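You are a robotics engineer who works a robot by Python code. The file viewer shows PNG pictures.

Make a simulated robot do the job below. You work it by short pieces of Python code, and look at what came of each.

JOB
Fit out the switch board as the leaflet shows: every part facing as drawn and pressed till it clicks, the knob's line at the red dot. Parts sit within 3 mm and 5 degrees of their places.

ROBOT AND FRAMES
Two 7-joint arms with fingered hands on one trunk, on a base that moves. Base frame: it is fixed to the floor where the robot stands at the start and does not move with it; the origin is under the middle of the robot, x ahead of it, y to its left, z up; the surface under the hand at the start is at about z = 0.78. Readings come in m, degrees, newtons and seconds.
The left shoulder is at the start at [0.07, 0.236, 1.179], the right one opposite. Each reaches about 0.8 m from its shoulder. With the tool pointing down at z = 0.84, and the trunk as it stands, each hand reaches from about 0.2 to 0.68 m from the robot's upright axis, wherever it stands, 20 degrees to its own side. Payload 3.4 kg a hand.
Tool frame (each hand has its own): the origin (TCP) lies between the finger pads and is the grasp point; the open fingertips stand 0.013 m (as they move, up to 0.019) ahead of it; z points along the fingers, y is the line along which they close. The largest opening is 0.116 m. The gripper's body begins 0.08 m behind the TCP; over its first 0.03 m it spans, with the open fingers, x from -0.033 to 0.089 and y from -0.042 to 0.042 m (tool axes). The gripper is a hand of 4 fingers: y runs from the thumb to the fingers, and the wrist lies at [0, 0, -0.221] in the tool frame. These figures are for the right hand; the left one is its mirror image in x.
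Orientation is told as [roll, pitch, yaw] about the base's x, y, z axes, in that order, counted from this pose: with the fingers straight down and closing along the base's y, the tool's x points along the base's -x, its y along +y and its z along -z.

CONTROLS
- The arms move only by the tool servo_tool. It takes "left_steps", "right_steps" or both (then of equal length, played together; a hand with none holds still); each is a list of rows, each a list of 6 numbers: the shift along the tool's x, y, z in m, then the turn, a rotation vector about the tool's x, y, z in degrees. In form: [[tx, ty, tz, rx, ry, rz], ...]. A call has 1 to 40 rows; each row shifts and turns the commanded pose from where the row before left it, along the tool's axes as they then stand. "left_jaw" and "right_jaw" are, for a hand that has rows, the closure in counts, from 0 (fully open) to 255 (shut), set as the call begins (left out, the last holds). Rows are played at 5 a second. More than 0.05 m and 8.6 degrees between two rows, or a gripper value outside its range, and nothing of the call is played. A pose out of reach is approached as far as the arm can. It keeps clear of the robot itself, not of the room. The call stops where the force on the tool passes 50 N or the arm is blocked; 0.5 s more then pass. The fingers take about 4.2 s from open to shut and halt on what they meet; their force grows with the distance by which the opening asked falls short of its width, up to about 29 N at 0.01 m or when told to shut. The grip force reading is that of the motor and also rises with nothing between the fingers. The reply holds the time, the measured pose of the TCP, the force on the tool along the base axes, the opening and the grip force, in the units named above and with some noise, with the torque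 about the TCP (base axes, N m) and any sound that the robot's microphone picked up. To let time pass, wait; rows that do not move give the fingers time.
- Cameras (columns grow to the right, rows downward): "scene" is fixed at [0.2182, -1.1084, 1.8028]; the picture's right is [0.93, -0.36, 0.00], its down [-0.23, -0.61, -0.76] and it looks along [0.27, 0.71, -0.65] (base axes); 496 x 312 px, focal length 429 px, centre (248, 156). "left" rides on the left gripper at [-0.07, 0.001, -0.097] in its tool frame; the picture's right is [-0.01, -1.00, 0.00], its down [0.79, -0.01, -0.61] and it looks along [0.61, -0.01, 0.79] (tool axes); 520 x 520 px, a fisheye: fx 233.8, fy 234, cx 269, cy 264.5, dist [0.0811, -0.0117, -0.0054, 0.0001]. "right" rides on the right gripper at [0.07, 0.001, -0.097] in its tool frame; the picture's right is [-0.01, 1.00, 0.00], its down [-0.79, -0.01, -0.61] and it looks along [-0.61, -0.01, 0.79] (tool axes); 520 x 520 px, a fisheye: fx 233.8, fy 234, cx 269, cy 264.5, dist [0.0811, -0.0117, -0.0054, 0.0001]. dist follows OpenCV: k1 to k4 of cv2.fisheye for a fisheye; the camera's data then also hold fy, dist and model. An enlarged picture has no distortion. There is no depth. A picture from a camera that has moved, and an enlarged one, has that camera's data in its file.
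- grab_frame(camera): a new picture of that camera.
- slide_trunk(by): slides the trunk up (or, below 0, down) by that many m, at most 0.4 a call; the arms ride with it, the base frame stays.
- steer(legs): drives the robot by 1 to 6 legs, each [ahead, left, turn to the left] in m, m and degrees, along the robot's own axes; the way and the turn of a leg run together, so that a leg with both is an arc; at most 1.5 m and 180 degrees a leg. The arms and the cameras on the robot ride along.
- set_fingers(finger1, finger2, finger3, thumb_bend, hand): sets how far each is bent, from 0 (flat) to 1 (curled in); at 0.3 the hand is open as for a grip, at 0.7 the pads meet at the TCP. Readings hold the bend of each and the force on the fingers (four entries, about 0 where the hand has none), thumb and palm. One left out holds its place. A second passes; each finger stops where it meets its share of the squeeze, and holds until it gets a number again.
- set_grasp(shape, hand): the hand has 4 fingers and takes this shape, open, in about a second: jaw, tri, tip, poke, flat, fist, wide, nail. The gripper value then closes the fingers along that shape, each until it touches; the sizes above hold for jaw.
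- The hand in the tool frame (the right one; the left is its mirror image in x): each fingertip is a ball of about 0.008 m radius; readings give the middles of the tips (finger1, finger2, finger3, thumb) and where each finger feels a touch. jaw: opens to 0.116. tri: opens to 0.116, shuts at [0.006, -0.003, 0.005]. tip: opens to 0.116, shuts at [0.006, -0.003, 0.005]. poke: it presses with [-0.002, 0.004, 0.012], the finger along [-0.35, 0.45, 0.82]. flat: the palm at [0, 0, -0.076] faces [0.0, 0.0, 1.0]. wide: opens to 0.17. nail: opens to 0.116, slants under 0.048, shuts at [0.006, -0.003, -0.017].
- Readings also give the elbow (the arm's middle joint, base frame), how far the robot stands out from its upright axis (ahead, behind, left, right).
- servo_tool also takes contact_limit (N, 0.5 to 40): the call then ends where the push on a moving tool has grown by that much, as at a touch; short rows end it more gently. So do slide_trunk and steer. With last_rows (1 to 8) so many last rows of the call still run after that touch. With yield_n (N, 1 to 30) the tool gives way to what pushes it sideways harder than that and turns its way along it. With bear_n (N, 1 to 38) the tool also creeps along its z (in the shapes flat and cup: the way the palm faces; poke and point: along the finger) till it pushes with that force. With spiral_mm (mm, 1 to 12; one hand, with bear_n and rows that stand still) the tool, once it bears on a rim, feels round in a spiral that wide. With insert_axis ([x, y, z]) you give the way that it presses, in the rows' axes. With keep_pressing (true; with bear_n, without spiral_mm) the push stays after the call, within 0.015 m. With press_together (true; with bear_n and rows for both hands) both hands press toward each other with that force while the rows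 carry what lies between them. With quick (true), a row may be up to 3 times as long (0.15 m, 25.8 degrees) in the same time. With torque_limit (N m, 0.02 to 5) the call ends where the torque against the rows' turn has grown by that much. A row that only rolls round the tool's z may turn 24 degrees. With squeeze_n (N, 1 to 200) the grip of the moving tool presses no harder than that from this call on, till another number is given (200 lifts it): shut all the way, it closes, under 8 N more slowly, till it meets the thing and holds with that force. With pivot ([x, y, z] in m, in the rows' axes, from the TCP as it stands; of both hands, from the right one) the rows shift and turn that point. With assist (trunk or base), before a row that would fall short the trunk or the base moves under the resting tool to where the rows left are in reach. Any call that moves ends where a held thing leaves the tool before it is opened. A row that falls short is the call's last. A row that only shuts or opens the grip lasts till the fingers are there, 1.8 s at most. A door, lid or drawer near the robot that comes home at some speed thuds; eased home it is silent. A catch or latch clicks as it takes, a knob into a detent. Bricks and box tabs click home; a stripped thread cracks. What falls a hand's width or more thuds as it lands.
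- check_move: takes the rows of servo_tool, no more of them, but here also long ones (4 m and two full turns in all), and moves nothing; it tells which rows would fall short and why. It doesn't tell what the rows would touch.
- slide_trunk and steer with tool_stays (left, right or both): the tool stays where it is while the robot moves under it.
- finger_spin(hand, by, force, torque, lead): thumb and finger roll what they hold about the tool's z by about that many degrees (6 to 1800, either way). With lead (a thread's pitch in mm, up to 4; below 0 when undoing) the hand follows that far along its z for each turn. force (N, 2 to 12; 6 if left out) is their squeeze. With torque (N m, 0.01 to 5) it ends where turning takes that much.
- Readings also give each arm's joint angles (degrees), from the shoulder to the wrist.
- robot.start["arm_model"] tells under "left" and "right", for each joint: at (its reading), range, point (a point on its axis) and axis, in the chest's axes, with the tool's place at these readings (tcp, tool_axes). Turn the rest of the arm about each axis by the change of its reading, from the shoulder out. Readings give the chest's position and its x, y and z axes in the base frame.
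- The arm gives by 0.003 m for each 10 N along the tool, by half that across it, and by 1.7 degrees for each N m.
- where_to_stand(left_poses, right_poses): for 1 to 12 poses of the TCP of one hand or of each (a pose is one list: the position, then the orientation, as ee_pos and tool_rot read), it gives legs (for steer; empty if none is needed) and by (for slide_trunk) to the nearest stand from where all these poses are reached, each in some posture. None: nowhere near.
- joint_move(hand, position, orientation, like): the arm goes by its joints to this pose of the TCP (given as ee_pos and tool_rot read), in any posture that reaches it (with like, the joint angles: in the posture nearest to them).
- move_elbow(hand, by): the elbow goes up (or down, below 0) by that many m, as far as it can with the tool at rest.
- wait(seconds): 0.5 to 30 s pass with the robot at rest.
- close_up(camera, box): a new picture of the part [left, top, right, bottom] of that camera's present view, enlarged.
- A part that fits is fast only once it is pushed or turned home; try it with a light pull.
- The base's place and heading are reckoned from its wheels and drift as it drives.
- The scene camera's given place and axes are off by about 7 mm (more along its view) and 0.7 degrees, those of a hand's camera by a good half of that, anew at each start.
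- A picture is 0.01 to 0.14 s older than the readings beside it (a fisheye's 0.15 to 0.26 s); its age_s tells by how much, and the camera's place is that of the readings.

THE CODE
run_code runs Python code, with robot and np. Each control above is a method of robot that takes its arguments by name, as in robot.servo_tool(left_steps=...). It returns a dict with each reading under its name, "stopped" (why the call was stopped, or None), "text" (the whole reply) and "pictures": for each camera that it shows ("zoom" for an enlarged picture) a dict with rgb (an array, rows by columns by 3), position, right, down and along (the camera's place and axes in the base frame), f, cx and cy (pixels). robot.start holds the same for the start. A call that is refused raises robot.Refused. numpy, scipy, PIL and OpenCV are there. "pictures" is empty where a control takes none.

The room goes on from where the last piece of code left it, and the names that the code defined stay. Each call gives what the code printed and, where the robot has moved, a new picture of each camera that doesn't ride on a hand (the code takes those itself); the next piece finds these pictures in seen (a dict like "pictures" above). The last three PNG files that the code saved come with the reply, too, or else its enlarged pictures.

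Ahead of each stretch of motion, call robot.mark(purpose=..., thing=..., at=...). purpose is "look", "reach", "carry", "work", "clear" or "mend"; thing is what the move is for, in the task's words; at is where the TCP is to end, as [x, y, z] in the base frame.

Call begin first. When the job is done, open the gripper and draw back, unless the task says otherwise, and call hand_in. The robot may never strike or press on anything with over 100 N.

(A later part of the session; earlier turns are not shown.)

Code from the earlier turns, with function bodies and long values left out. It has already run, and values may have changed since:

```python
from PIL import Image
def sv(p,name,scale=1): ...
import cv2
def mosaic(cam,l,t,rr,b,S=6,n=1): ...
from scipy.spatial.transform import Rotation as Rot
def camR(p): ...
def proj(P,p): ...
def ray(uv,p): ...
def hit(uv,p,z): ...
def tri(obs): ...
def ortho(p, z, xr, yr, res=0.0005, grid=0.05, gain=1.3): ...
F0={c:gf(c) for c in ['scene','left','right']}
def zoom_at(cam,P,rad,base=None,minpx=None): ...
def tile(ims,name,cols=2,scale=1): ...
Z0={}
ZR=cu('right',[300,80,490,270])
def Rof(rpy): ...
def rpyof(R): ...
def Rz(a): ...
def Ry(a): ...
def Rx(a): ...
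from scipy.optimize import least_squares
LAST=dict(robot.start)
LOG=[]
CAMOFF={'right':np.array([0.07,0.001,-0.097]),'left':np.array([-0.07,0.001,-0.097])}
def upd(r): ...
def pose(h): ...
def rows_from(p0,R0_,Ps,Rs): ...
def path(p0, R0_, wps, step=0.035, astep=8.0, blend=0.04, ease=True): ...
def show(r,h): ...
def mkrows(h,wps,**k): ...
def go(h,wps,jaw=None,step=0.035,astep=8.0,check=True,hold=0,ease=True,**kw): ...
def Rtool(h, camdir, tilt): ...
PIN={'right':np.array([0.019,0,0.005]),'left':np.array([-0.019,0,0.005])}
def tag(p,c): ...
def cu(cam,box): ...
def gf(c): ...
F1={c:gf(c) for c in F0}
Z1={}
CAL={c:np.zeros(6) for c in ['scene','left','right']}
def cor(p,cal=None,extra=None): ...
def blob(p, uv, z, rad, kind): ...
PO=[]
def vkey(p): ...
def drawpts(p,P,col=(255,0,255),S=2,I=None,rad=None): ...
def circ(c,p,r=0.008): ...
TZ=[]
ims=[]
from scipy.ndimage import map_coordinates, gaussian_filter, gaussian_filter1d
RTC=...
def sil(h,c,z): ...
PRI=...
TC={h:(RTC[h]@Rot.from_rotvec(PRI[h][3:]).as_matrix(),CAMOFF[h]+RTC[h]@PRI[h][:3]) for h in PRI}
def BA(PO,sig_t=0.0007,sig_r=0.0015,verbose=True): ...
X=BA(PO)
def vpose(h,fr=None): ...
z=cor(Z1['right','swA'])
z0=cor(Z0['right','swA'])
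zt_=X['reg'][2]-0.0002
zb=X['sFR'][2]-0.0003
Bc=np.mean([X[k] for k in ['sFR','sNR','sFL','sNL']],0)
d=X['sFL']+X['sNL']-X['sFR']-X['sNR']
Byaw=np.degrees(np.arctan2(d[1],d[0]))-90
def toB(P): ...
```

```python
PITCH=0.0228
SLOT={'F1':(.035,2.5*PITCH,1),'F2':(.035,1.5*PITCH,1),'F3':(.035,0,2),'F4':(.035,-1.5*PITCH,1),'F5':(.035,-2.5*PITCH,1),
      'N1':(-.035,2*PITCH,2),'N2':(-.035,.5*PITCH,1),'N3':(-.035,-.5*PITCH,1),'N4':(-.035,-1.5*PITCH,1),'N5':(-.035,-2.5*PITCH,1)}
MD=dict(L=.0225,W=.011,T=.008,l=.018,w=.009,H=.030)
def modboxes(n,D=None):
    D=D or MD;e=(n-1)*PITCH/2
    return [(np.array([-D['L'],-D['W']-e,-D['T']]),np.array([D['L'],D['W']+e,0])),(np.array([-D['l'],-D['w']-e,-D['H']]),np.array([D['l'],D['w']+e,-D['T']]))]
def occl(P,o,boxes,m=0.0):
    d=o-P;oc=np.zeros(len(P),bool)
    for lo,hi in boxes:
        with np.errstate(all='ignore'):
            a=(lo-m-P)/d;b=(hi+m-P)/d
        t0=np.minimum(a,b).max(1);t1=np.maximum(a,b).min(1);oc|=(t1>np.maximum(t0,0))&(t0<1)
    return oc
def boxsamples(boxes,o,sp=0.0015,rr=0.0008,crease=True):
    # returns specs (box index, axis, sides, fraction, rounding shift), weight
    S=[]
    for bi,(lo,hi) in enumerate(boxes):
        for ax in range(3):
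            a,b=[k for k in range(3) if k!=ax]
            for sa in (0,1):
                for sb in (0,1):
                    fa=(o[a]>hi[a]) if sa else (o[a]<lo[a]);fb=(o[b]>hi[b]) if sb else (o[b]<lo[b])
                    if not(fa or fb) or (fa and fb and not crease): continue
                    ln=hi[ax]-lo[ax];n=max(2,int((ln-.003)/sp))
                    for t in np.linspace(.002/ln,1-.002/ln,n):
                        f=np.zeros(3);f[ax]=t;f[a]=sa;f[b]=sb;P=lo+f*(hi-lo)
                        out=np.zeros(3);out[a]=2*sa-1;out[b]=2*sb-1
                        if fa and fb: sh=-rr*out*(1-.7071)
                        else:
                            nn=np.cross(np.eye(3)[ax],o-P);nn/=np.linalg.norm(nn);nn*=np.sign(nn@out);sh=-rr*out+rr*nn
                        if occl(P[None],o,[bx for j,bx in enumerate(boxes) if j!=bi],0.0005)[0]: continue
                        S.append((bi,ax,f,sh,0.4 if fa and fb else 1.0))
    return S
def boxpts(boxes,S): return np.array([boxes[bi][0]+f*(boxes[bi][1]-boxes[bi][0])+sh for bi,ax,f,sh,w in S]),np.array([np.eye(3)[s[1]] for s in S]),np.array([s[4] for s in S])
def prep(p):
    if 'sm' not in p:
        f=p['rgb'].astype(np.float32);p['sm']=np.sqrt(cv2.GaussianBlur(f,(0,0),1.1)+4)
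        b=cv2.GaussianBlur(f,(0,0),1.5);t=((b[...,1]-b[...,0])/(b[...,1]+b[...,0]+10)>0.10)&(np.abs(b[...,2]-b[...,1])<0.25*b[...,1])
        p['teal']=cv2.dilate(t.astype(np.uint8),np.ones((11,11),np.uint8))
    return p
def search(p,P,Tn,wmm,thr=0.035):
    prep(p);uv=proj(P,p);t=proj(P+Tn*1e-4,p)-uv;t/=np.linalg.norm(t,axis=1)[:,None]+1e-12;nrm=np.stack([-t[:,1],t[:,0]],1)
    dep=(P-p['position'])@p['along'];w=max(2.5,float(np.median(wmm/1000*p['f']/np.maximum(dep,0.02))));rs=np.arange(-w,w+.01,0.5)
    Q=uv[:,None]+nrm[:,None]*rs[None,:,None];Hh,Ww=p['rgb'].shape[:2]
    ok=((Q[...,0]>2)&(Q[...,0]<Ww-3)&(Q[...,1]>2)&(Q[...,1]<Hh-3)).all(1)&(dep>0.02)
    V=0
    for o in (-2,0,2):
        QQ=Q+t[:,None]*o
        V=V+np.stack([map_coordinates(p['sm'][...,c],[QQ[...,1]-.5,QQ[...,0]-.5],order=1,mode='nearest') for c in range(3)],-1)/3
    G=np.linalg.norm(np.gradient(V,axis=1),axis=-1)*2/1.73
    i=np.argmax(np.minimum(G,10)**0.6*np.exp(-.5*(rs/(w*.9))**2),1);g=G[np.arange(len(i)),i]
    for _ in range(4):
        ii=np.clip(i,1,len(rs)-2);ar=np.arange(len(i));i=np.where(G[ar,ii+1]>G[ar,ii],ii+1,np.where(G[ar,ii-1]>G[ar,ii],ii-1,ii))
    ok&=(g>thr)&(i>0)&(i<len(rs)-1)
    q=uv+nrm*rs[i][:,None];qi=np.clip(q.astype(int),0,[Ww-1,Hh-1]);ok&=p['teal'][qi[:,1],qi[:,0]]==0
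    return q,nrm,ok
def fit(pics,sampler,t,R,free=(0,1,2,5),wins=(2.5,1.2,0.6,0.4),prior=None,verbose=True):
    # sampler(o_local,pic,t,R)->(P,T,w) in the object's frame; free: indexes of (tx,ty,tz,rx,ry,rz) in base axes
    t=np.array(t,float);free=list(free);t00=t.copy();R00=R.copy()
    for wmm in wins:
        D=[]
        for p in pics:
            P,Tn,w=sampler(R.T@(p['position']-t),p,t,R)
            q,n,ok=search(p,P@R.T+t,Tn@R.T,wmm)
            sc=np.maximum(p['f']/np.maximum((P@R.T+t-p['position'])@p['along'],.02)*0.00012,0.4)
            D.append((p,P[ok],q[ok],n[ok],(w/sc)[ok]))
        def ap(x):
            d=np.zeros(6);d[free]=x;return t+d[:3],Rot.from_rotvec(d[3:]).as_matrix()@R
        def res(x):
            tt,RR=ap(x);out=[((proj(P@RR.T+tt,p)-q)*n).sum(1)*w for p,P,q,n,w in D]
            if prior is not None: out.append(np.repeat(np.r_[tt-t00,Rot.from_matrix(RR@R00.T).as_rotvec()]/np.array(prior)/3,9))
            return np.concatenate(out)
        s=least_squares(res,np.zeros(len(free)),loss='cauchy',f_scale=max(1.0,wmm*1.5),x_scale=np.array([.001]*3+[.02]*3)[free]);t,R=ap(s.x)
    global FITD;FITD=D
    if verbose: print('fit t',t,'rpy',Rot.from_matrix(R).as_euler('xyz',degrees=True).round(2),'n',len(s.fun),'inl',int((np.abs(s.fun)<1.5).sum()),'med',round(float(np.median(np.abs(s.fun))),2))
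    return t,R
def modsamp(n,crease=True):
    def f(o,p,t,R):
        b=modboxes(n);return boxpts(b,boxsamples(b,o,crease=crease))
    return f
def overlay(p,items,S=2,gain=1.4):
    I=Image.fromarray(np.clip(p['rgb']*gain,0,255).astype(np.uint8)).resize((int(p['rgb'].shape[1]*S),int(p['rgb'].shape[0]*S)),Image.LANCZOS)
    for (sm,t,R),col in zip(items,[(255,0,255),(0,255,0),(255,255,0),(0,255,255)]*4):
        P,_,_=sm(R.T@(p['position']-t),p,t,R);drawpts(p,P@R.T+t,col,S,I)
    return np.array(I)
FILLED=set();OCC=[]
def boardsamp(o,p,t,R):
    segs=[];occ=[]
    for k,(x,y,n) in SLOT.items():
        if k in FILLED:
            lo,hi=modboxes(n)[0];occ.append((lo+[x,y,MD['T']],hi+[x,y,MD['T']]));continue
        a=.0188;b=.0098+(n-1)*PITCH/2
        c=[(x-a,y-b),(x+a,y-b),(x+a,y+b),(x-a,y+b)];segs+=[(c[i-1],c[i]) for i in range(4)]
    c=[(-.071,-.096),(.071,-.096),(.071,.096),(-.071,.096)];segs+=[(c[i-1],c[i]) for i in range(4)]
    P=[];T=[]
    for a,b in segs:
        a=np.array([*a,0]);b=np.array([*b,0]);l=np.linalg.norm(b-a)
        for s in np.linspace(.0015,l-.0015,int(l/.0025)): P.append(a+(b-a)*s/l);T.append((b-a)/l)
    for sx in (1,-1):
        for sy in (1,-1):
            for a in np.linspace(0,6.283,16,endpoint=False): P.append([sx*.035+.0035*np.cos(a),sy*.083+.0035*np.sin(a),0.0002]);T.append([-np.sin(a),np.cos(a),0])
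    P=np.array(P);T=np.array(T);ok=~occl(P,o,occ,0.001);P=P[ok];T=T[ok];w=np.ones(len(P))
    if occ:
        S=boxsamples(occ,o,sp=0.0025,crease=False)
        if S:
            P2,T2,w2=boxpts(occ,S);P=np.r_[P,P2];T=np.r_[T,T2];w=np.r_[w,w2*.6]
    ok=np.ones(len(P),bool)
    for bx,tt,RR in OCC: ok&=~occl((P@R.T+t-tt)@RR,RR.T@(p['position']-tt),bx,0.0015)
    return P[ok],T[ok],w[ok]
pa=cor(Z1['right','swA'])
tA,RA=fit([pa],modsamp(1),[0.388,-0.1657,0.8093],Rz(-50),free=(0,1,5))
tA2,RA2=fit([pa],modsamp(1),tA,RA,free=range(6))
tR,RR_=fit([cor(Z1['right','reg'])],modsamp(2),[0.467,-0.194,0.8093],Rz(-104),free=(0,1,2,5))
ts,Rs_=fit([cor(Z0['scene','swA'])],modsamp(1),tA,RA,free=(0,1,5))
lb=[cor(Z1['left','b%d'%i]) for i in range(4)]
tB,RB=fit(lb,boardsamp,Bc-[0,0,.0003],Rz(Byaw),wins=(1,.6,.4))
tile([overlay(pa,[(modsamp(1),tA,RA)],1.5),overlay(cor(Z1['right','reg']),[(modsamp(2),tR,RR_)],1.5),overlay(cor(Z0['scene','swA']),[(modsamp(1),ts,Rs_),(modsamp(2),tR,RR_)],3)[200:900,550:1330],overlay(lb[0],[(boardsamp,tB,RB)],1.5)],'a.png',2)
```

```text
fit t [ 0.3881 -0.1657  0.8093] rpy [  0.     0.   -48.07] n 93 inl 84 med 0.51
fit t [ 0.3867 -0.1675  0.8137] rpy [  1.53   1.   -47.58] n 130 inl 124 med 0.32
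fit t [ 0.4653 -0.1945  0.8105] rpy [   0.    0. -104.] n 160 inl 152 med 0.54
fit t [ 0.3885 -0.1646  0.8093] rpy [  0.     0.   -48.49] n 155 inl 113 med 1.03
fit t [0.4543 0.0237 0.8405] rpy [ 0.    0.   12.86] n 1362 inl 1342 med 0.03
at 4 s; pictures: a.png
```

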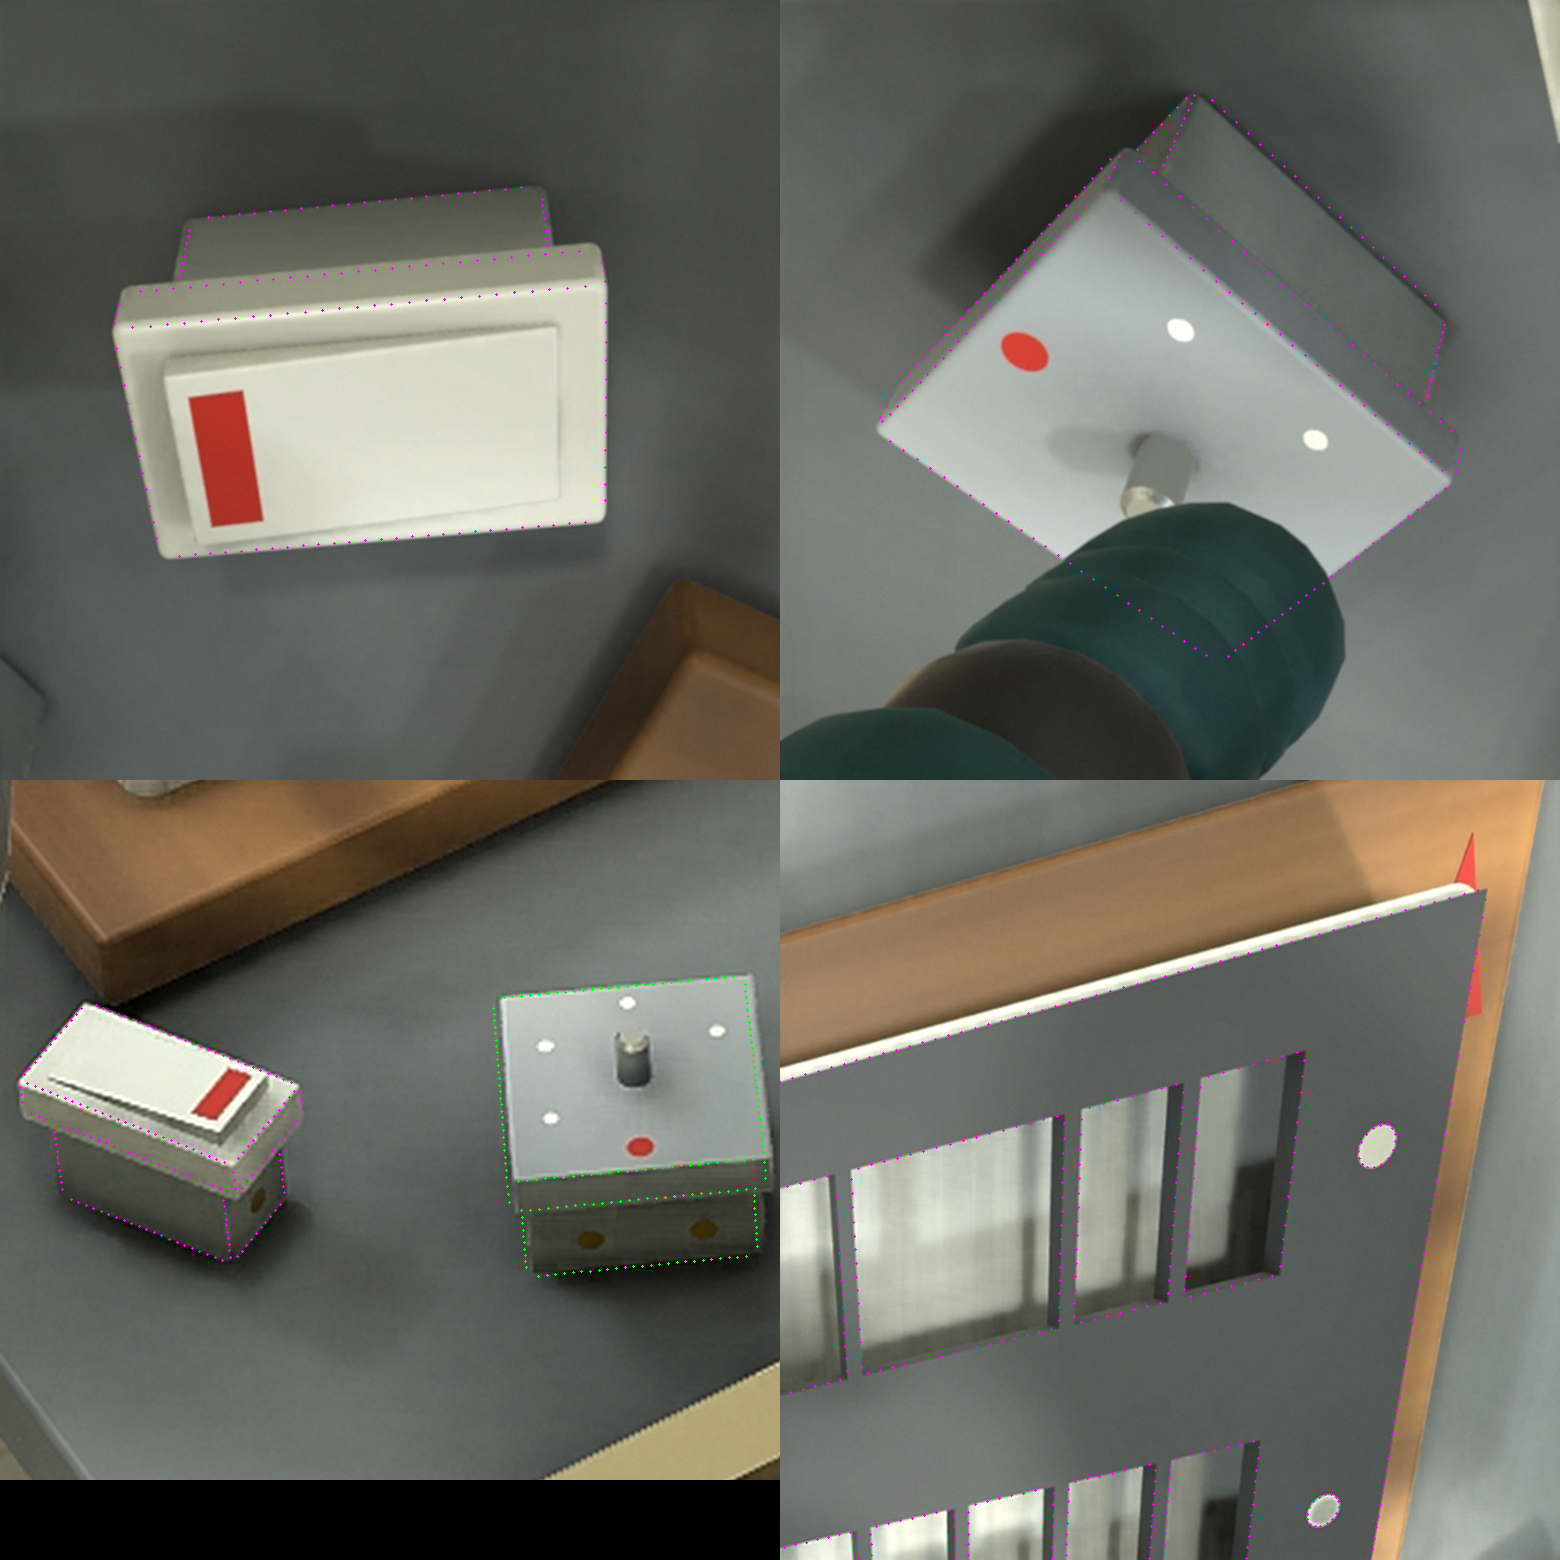

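```python
MD.update(T=.009,l=.0185,w=.0094,H=.030)
VW=[(Z1['right','swA'],1,tA,RA),(Z1['right','reg'],2,tR,RR_),(Z0['scene','swA'],1,ts,Rs_),(Z0['scene','swA'],2,tR,RR_),(Z0['scene','sock'],2,[.575,-.164,.81],Rz(-82)),(Z0['scene','swB'],1,[.617,-.449,.81],Rz(101)),(Z0['left','swA'],2,tR,RR_),(Z0['right','sock'],2,[.575,-.164,.81],Rz(-82))]
def fitdims(VW,zfix=0.810):
    st=[]
    for p,n,t,R in VW:
        q=cor(p);t=np.array(t,float);t[2]=zfix
        t,R=fit([q],modsamp(n),t,R,free=(0,1,5),wins=(4,2.5,1.2,.6));st.append((q,n,t,R))
    keys=list(MD)
    for wmm in (0.8,0.5):
        D=[]
        for q,n,t,R in st:
            b=modboxes(n);S=boxsamples(b,R.T@(q['position']-t));P,Tn,w=boxpts(b,S);uv,nr,ok=search(q,P@R.T+t,Tn@R.T,wmm)
            sc=max(q['f']/((t-q['position'])@q['along'])*.00012,.4)
            D.append((q,n,t,R,[s for s,o in zip(S,ok) if o],uv[ok],nr[ok],w[ok]/sc))
        def res(x):
            DD=dict(zip(keys,x[:6]));out=[]
            for i,(q,n,t,R,S,uv,nr,w) in enumerate(D):
                e=x[6+4*i:10+4*i];P,_,_=boxpts(modboxes(n,DD),S)
                out+= [((proj(P@(Rz(e[3]*1000)@R).T+t+e[:3],q)-uv)*nr).sum(1)*w,[e[2]/.001]*2]
            return np.concatenate(out)
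        s=least_squares(res,np.r_[[MD[k] for k in keys],np.zeros(4*len(D))],loss='cauchy',x_scale=.001)
        MD.update(zip(keys,s.x[:6]));print({k:round(v*1000,2) for k,v in MD.items()},np.median(np.abs(s.fun)),s.x[8::4]*1000)
    return st
st=fitdims(VW)
```

```text
fit t [ 0.3879 -0.1658  0.81  ] rpy [  0.     0.   -47.95] n 148 inl 90 med 0.78
fit t [ 0.4661 -0.1945  0.81  ] rpy [   0.      0.   -104.19] n 153 inl 129 med 0.45
fit t [ 0.3883 -0.165   0.81  ] rpy [  0.     0.   -48.11] n 183 inl 125 med 1.34
fit t [ 0.4667 -0.1941  0.81  ] rpy [   0.      0.   -104.21] n 182 inl 145 med 0.98
fit t [ 0.5755 -0.1651  0.81  ] rpy [  0.     0.   -81.91] n 240 inl 164 med 0.83
fit t [ 0.6197 -0.4452  0.81  ] rpy [  0.     0.   100.83] n 78 inl 47 med 0.83
fit t [ 0.467  -0.1935  0.81  ] rpy [   0.      0.   -104.11] n 193 inl 125 med 1.2
fit t [ 0.5761 -0.1636  0.81  ] rpy [  0.    0.  -82.2] n 151 inl 90 med 1.32
{'L': np.float64(22.63), 'W': np.float64(11.27), 'T': np.float64(8.93), 'l': np.float64(18.53), 'w': np.float64(9.4), 'H': np.float64(28.93)} 0.37338780888652084 [-1.2017 -1.3402  3.1655 -0.3131  0.2932 -0.1061 -0.4859  0.225 ]
{'L': np.float64(22.63), 'W': np.float64(11.27), 'T': np.float64(8.96), 'l': np.float64(18.53), 'w': np.float64(9.42), 'H': np.float64(28.82)} 0.3843117821052713 [-1.2596 -1.3285  2.7811 -0.2173  0.5454 -0.4861 -0.3992  0.0283]
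at 4 s; pictures: none, as the robot has not moved
```

```python
MD.update(L=.0225,W=.0112,T=.009,l=.0184,w=.0094,H=.029)
def mkrows(h,wps,**k):
    p0,Ra=vpose(h);Ps,Rs=path(p0,Ra,wps,**k);return rows_from(p0,Ra,Ps,Rs)
def yawof(R): return float(np.degrees(np.arctan2(R[1,0],R[0,0])))
def L3(v): return [round(float(x),4) for x in v]
tA,RA=fit([pa],modsamp(1),tA,RA,free=(0,1,2,5))
Rg=Rtool('right',yawof(RA)+270,15)
tg=tA+[0,0,-0.004]-Rg@PIN['right']
robot.mark(purpose='reach',thing='switch',at=L3(tg))
r=go('right',[(tg+[0,0,0.03],Rg),(tg,Rg)],jaw=120,step=0.025)
def look_mod(h,n,t,R,rad=0.034,**k):
    fr=gf(h);z=cor(zoom_at(h,np.array(t)-R[:,2]*0.012,rad,cor(fr)))
    t,R=fit([z],modsamp(n),t,R,**k);p,Rt=vpose(h,fr)
    print('in tool (mm):',Rt.T@(t-p)*1000,' pinch in part frame (mm):',R.T@(p+Rt@PIN[h]-t)*1000)
    return t,R,z
tA,RA,z=look_mod('right',1,tA,RA)
print(tg,vpose('right')[0])
tile([overlay(z,[(modsamp(1),tA,RA)],1.5),overlay(cor(zoom_at('scene',tA,0.04)),[],1.5)],'a.png')
```

```text
fit t [ 0.3881 -0.1658  0.8095] rpy [  0.   0. -48.] n 142 inl 142 med 0.32
t=5.2 right pos [0.3998, -0.154, 0.8166] rot [0.0, -15.0, 42.2] F [0.1, 0.0, -0.1] w 0.0608 g 0.1 | stopped: None {"right joints allow a turn about the tool's z of": [60.0, -310.0]}
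fit t [ 0.3878 -0.1644  0.8097] rpy [  0.     0.   -47.85] n 146 inl 144 med 0.45
in tool (mm): [19.8718  0.0023  2.4746]  pinch in part frame (mm): [-0.0007  1.4971 -2.2127]
[ 0.4007 -0.1544  0.8152] [ 0.4016 -0.152   0.8172]
at 5 s; pictures: scene, a.png
```

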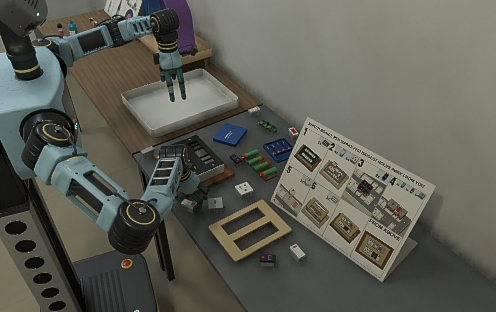

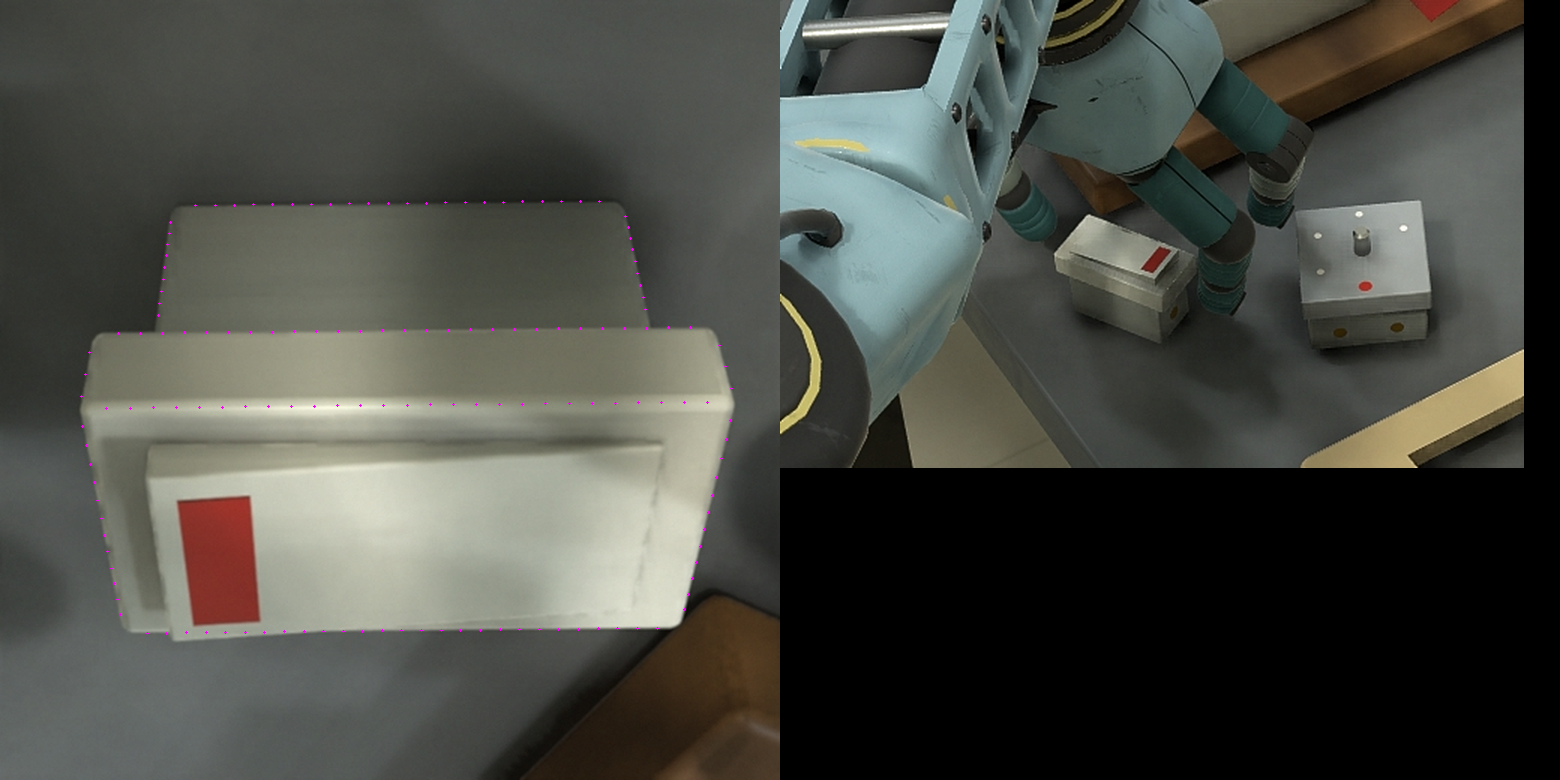

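```python
F2={c:gf(c) for c in F0}
Z2=[zoom_at('right',[0.45,-0.04,0.84],0.06,F2['right']),zoom_at('right',[0.465,-0.194,0.80],0.035,F2['right']),zoom_at('right',[0.575,-0.164,0.80],0.035,F2['right'])]
def eecam(p,rr):
    h=p['cam'];Rt=Rof(rr[h+'_tool_rot']);q=dict(p);q['position']=np.array(rr[h+'_ee_pos'])+Rt@TC[h][1];q['right'],q['down'],q['along']=(Rt@TC[h][0]).T;return q
for nm,ps,rr in [('r0',[ZR,Z0['right','usb1']],robot.start),('r1',[Z1['right','b'],Z1['right','tips']],LOG[0]),('r2',Z2[:1],LOG[1]),('l0',[Z1['left','b%d'%i] for i in range(4)],LOG[0])]:
    print(nm,'cam-ee',(cor(ps[0])['position']-eecam(ps[0],rr)['position'])*1000,Rot.from_matrix(camR(cor(ps[0]))@camR(eecam(ps[0],rr)).T).as_rotvec(degrees=True))
    t,R=fit([cor(p) for p in ps],boardsamp,tB,RB,wins=(2.5,1.5,1,.6,.4))
    fit([eecam(p,rr) for p in ps],boardsamp,tB,RB,wins=(2.5,1.5,1,.6,.4))
    if nm=='r2': o2=overlay(cor(ps[0]),[(boardsamp,t,R)],1.5)
print('reg');
for p,rr in [(Z0['right','reg'],robot.start),(Z1['right','reg'],LOG[0]),(Z2[1],LOG[1])]:
    t,R=fit([cor(p)],modsamp(2),tR,RR_);fit([eecam(p,rr)],modsamp(2),tR,RR_)
tile([o2,overlay(cor(Z2[1]),[(modsamp(2),t,R)],1.5)],'a.png')
```

```text
r0 cam-ee [ 0.6377  1.7156 -0.66  ] [ 0.1332 -0.0556 -0.0143]
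fit t [0.4542 0.0242 0.8401] rpy [ 0.    0.   12.94] n 788 inl 670 med 0.03
fit t [0.4533 0.0219 0.8399] rpy [ 0.  0. 13.] n 789 inl 678 med 0.07
r1 cam-ee [ 0.9983  0.0414 -1.4635] [-0.0154  0.0745 -0.0387]
fit t [0.4538 0.0225 0.8389] rpy [ 0.    0.   12.92] n 773 inl 721 med 0.06
fit t [0.4527 0.0223 0.8407] rpy [ 0.    0.   12.99] n 772 inl 705 med 0.06
r2 cam-ee [1.7903 1.9445 0.5447] [ 0.0437 -0.0106  0.0276]
fit t [0.4524 0.0223 0.8402] rpy [ 0.    0.   13.07] n 412 inl 336 med 1.12
fit t [0.4499 0.0235 0.8395] rpy [ 0.   0.  13.2] n 249 inl 213 med 0.09
l0 cam-ee [1.0252 0.6832 1.4287] [ 0.0498  0.0214 -0.0897]
fit t [0.4543 0.0237 0.8406] rpy [ 0.    0.   12.86] n 1361 inl 1343 med 0.01
fit t [0.4535 0.0227 0.8392] rpy [ 0.    0.   12.95] n 1362 inl 1341 med 0.01
reg
fit t [ 0.467  -0.1926  0.8101] rpy [   0.      0.   -104.29] n 193 inl 165 med 0.57
fit t [ 0.466  -0.1951  0.8107] rpy [   0.      0.   -104.28] n 193 inl 168 med 0.56
fit t [ 0.4667 -0.1945  0.8092] rpy [   0.      0.   -104.32] n 162 inl 151 med 0.53
fit t [ 0.4659 -0.1944  0.8109] rpy [   0.      0.   -104.25] n 162 inl 148 med 0.52
fit t [ 0.4662 -0.1932  0.8101] rpy [   0.      0.   -104.24] n 102 inl 102 med 0.14
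fit t [ 0.4643 -0.1953  0.8095] rpy [   0.      0.   -104.29] n 104 inl 102 med 0.17
at 5 s; pictures: a.png
```

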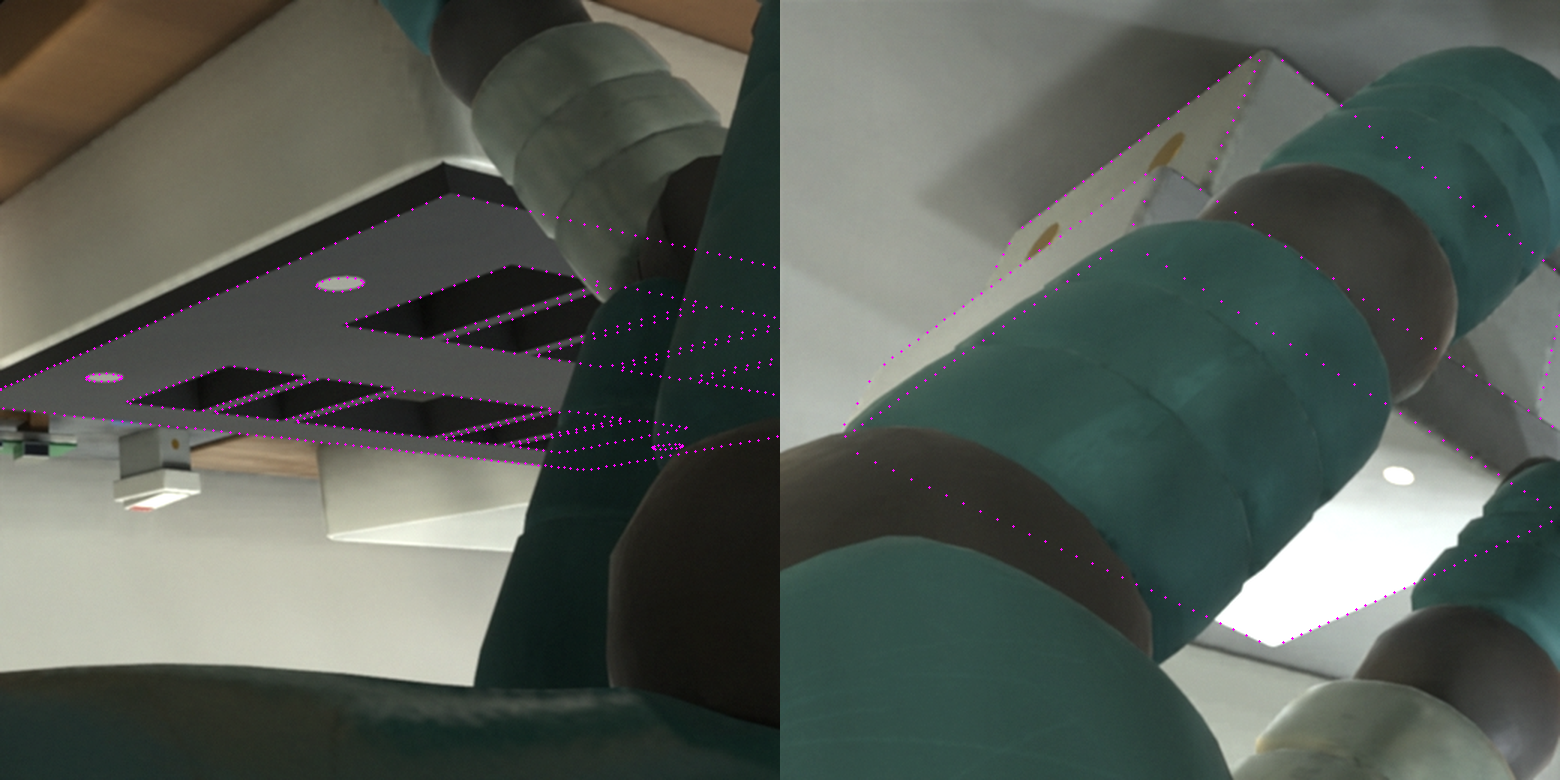

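```python
def rel(h,d,Rd=None,n=1):
    # rows for a base-frame shift d (and base-frame turn Rd) from the present pose
    p0,Ra=vpose(h);Rd=np.eye(3) if Rd is None else Rd;rv=Rot.from_matrix(Rd).as_rotvec()
    return rows_from(p0,Ra,[p0+np.array(d)*(i+1)/n for i in range(n)],[Rot.from_rotvec(rv*(i+1)/n).as_matrix()@Ra for i in range(n)])
def sv_(h,rows,jaw=None,**kw):
    a={h+'_steps':rows}
    if jaw is not None: a[h+'_jaw']=int(jaw)
    r=upd(robot.servo_tool(**a,**kw));show(r,h);LOG.append(r);return r
Z6=[0.]*6
def jawof(w): return int(round(255*(1-w/0.116)))
p,Rt=vpose('right');d=tA+[0,0,-.004]-(p+Rt@PIN['right'])
r=sv_('right',rel('right',d)+[Z6]*5,jaw=jawof(0.035),squeeze_n=15)
print(r['right_fingertips'],r['right_finger forces'],r['right_bend'])
t1,R1,z=look_mod('right',1,tA,RA,free=range(6),rad=0.04)
tile([overlay(z,[(modsamp(1),t1,R1)],1.5),overlay(cor(zoom_at('scene',tA,0.04)),[],1.5)],'a.png')
```

```text
t=6.9 right pos [0.3996, -0.1556, 0.816] rot [-0.1, -15.0, 42.2] F [-0.7, -0.4, 0.8] w 0.0363 g 4.3 | stopped: None {'left_mean force': [-0.02, -0.16, -0.09], 'right_mean force': [0.06, 0.12, 0.11], 'right_touch': [[0.0192, 0.0232, 0.005], None, None, [0.0191, -0.0219, 0.0049]], "right joints allow a turn about the tool's z of": [60.0, -310.0]}
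[[0.0197, 0.0286, 0.004], [-0.0194, 0.0199, 0.002], [-0.0191, -0.0198, 0.0039], [0.0192, -0.0277, 0.0048]] [4.4, 0.0, 0.0, 0.1, 4.6, 0.0] [0.56, 0.62, 0.62, 0.56]
fit t [ 0.3866 -0.1664  0.8116] rpy [  0.12  -0.39 -48.01] n 118 inl 116 med 0.43
in tool (mm): [18.1682  0.0429 -0.6973]  pinch in part frame (mm): [ 0.0042  0.6592 -5.72  ]
at 7 s; pictures: scene, a.png
```

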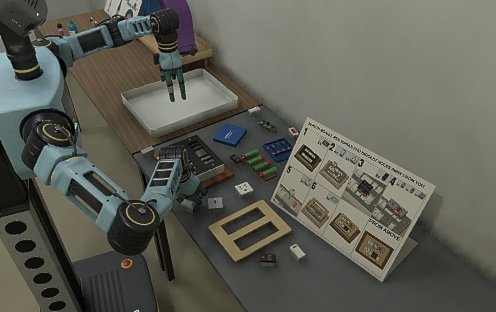

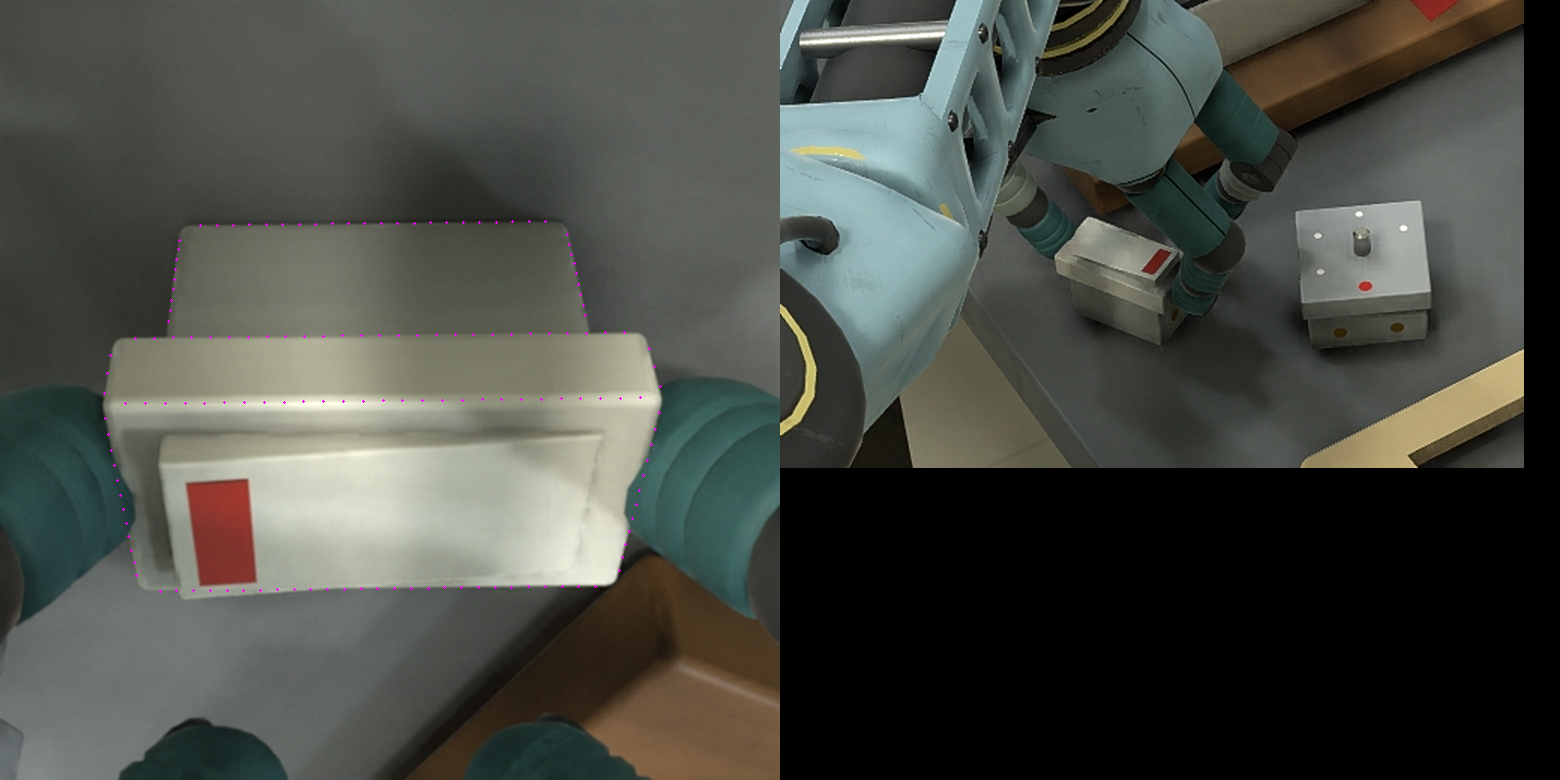

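```python
tB=np.array([0.4538,0.0229,0.840]);RB=Rz(12.92)
def slotP(k,gap): 
    x,y,n=SLOT[k];return tB+RB@np.array([x,y,MD['H']+gap])
HELD={}
def sethold(h,t,R):
    p,Rt=vpose(h);HELD[h]=(Rt.T@(t-p),Rt.T@R)
def toolfor(h,t,R):
    Rt=R@HELD[h][1].T;return np.array(t)-Rt@HELD[h][0],Rt
def heldpose(h):
    p,Rt=vpose(h);return p+Rt@HELD[h][0],Rt@HELD[h][1]
t1,R1=fit([z],modsamp(1),[t1[0]+.001,t1[1]+.001,0.8098],Rz(-48),free=(0,1,5))
sethold('right',t1,R1)
T=slotP('N2',0.004)
w=[toolfor('right',t1+[0,0,0.03],R1),toolfor('right',t1+[0,0.01,0.09],Rz(-35)),toolfor('right',T+[0,0,0.028],RB),toolfor('right',T,RB)]
robot.mark(purpose='carry',thing='switch',at=L3(w[-1][0]-[0,0,0.02]))
r=go('right',w,jaw=255,step=0.025,squeeze_n=10,hold=1)
print(r['right_fingertips'],r['right_finger forces'])
t2,R2=heldpose('right')
fr={c:gf(c) for c in F0}
zz={c:cor(zoom_at(c,t2-[0,0,.018],0.04,cor(fr[c]))) for c in fr}
zw=cor(zoom_at('right',tB,0.09,cor(fr['right'])))
tile([overlay(p,[(modsamp(1),t2,R2),(boardsamp,tB,RB)],1.5) for p in [zz['right'],zw,zz['left'],zz['scene']]],'a.png')
```

```text
fit t [ 0.3873 -0.1653  0.8098] rpy [  0.    0.  -47.8] n 99 inl 93 med 0.57
t=10.2 right pos [0.4128, 0.0421, 0.8766] rot [-0.3, -14.9, 103.1] F [-0.2, -0.1, -1.0] w 0.0323 g 9.9 | stopped: None {'right_touch': [[0.0193, 0.0232, 0.0049], None, None, [0.02, -0.0214, 0.0056]], "right joints allow a turn about the tool's z of": [110.0, -230.0]}
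[[0.0193, 0.0275, 0.0046], [-0.0188, 0.0094, 0.0004], [-0.0188, -0.0088, -0.0006], [0.019, -0.0268, 0.0055]] [11.6, 0.0, 0.1, 0.0, 11.7, 0.0]
at 10 s; pictures: scene, a.png
```

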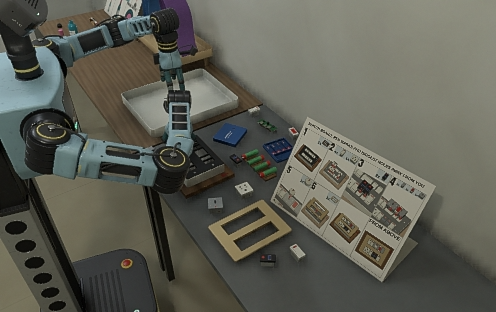

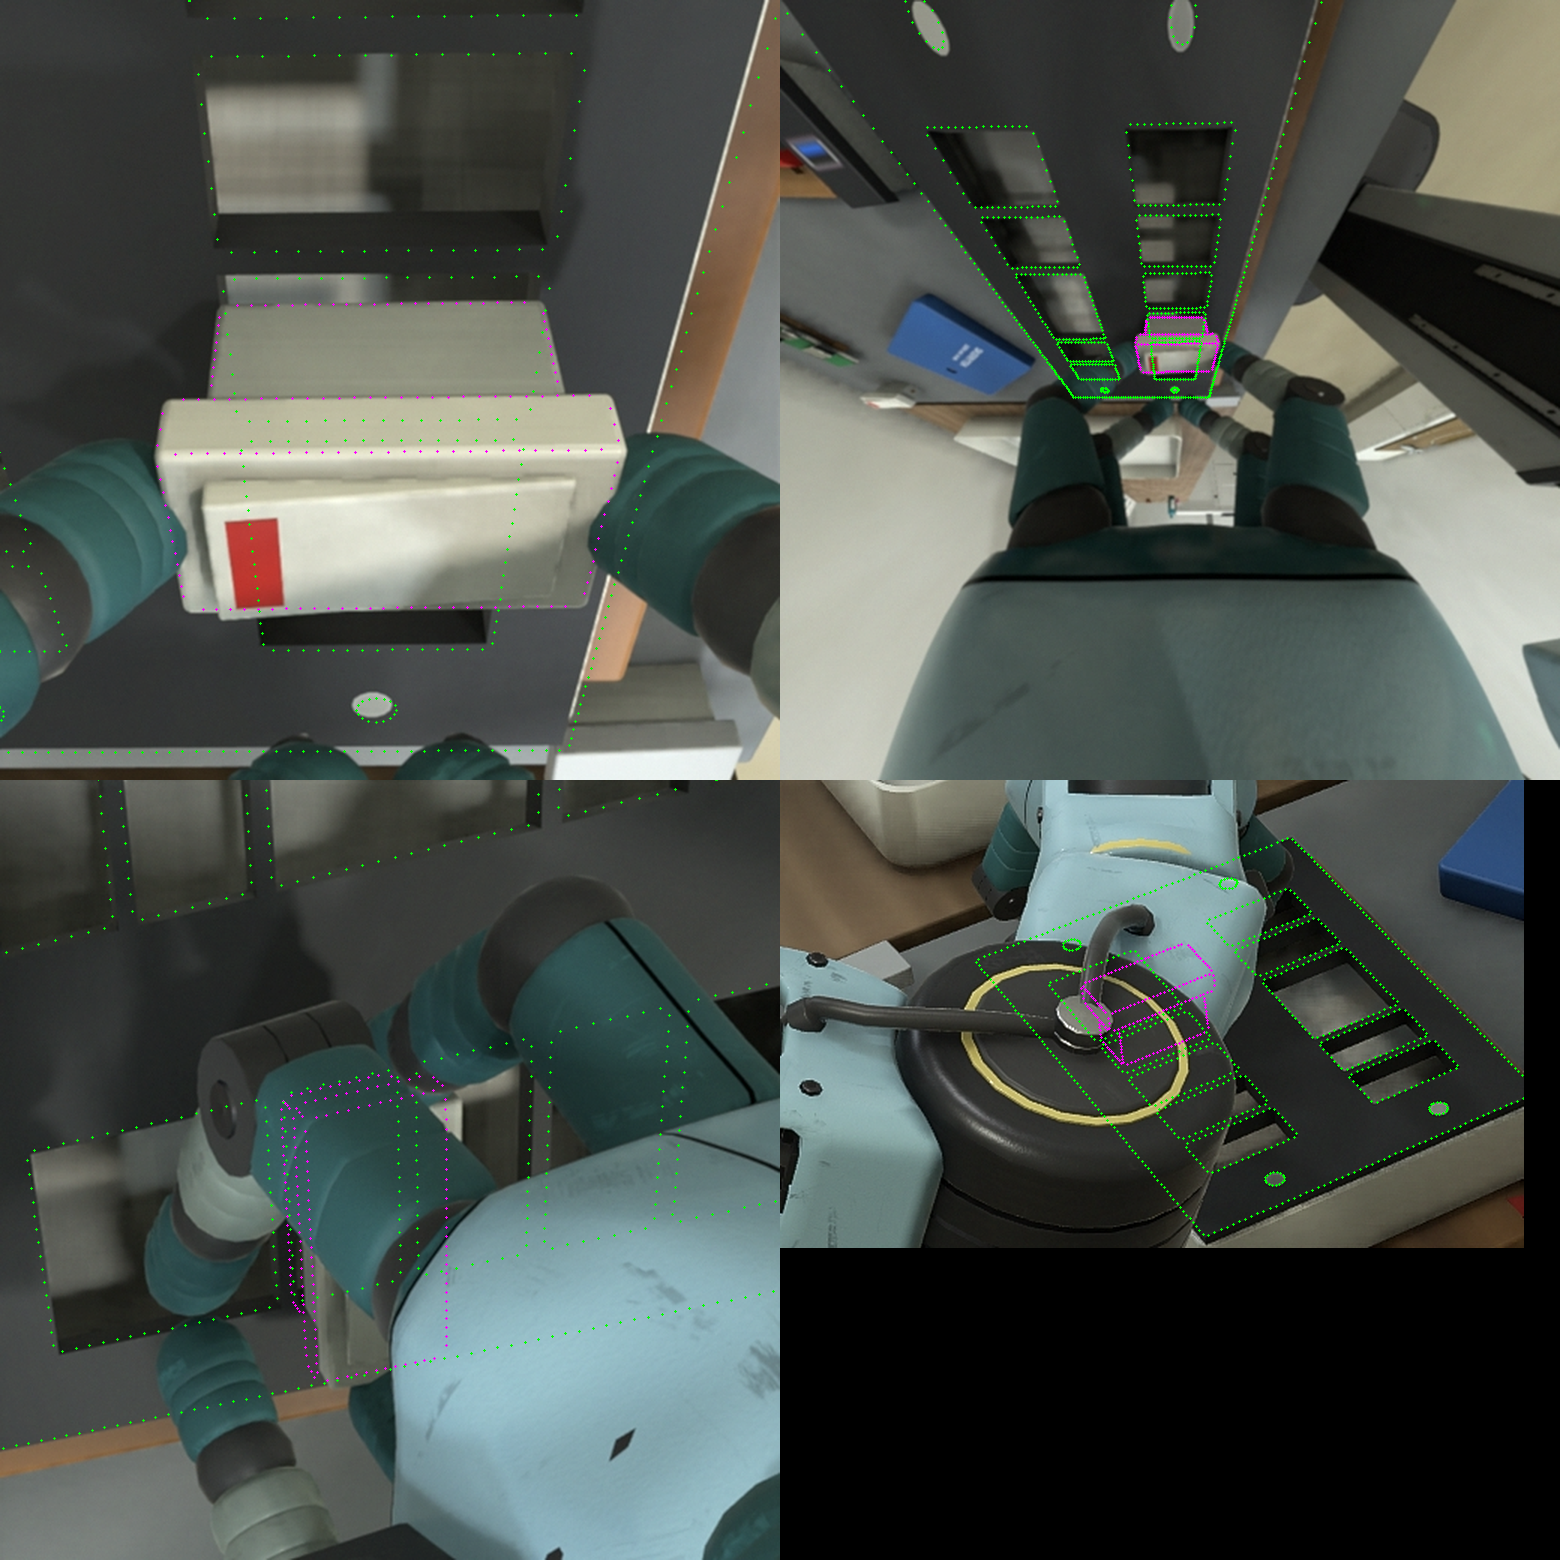

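```python
def fingercaps(h):
    caps=[]
    for tp in np.array(LAST[h+'_fingertips']):
        sx,sy=np.sign(tp[0]),np.sign(tp[1]);kn=np.array([sx*.019,sy*max(.054,abs(tp[1])*.75),-.036]);bs=np.array([sx*.019,sy*.028,-.08])
        caps+=[(tp,kn,.0108),(kn,bs,.015)]
    return caps
def selfocc(P,p):
    h=p['cam']
    if h=='scene': return np.zeros(len(P),bool)
    d=(P-p['position'])@camR(p)@TC[h][0].T;d/=np.linalg.norm(d,axis=1)[:,None];oc=np.zeros(len(P),bool)
    for a,b,rad in fingercaps(h):
        for s in np.linspace(0,1,10):
            v=a+(b-a)*s-TC[h][1];oc|=(np.linalg.norm(np.cross(d,v),axis=1)<(rad if (s>.15 or rad>.012) else .0088))&(d@v>0)
    return oc
_search=search
def search(p,P,Tn,wmm,thr=0.035):
    q,n,ok=_search(p,P,Tn,wmm,thr);return q,n,ok&~selfocc(P,p)
def xf(p,t,R):
    # re-express a picture so that the board it saw at (t,R) lies at (tB,RB)
    D=RB@R.T;q=dict(p);q['position']=tB+D@(p['position']-t);q['right'],q['down'],q['along']=(D@camR(p)).T;return q
def boardpics(h,fr,rad=0.04):
    c=cor(fr);out=[]
    for x in (-.04,.04):
        for y in (-.065,0,.065):
            P=tB+RB@np.array([x,y,0]);d=P-c['position'];ang=np.degrees(np.arccos(d@c['along']/np.linalg.norm(d)))
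            if ang<50: out.append(cor(zoom_at(h,P,min(rad,np.linalg.norm(d)*np.radians(min(20,62-ang))),c)))
    return out
OCC[:]=[(modboxes(1),t2,R2)]
bp=boardpics('right',fr['right'])+[zz['right']]
tb,Rb=fit(bp,boardsamp,tB,RB,wins=(2.5,1.5,.8))
tb,Rb=fit(bp,boardsamp,tb,Rb,wins=(.8,.5,.3),free=range(6))
zr=xf(zz['right'],tb,Rb)
lp=boardpics('left',fr['left']);tl,Rl=fit(lp,boardsamp,tB,RB,wins=(1.5,.8,.5));zl=xf(zz['left'],tl,Rl)
t3=tB+RB@Rb.T@(t2-tb);R3=RB@Rb.T@R2
def rep(t,R,k): 
    e=RB.T@(t-R[:,2]*MD['H']-slotP(k,-MD['H']));print('   bottom off slot (mm)',e*1000,'rot',Rot.from_matrix(RB.T@R).as_rotvec(degrees=True));return e
rep(t3,R3,'N2')
t4,R4=fit([zr],modsamp(1),t3,R3,free=range(6),wins=(1.2,.6,.4));rep(t4,R4,'N2')
t5,R5=fit([zr],modsamp(1),t3,R3,free=range(6),wins=(1.2,.6,.4),prior=[.0003]*3+[.01]*3);rep(t5,R5,'N2')
OCC[:]=[(modboxes(1),t5,R5)]
tile([overlay(p,[(modsamp(1),t5,R5),(boardsamp,tB,RB),(modsamp(1),t4,R4)],1.6) for p in [zr,zl]],'a.png')
```

```text
fit t [0.4545 0.0236 0.8383] rpy [ 0.    0.   12.91] n 577 inl 450 med 0.87
fit t [0.4544 0.0236 0.8381] rpy [ 0.27 -0.35 12.81] n 569 inl 549 med 0.18
fit t [0.4531 0.0218 0.8388] rpy [ 0.    0.   12.86] n 1163 inl 1112 med 0.05
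   bottom off slot (mm) [-0.1255  0.7588  3.8811] rot [-0.2702  0.0831  0.1592]
fit t [0.4169 0.0259 0.8745] rpy [-0.41 -0.41 13.11] n 97 inl 87 med 0.53
   bottom off slot (mm) [-0.051  -0.4546  5.5223] rot [-0.4113 -0.4087  0.193 ]
fit t [0.417  0.026  0.8744] rpy [-0.43 -0.15 13.31] n 150 inl 132 med 0.51
   bottom off slot (mm) [-0.121  -0.3438  5.3694] rot [-0.4283 -0.1522  0.3937]
at 10 s; pictures: a.png
```

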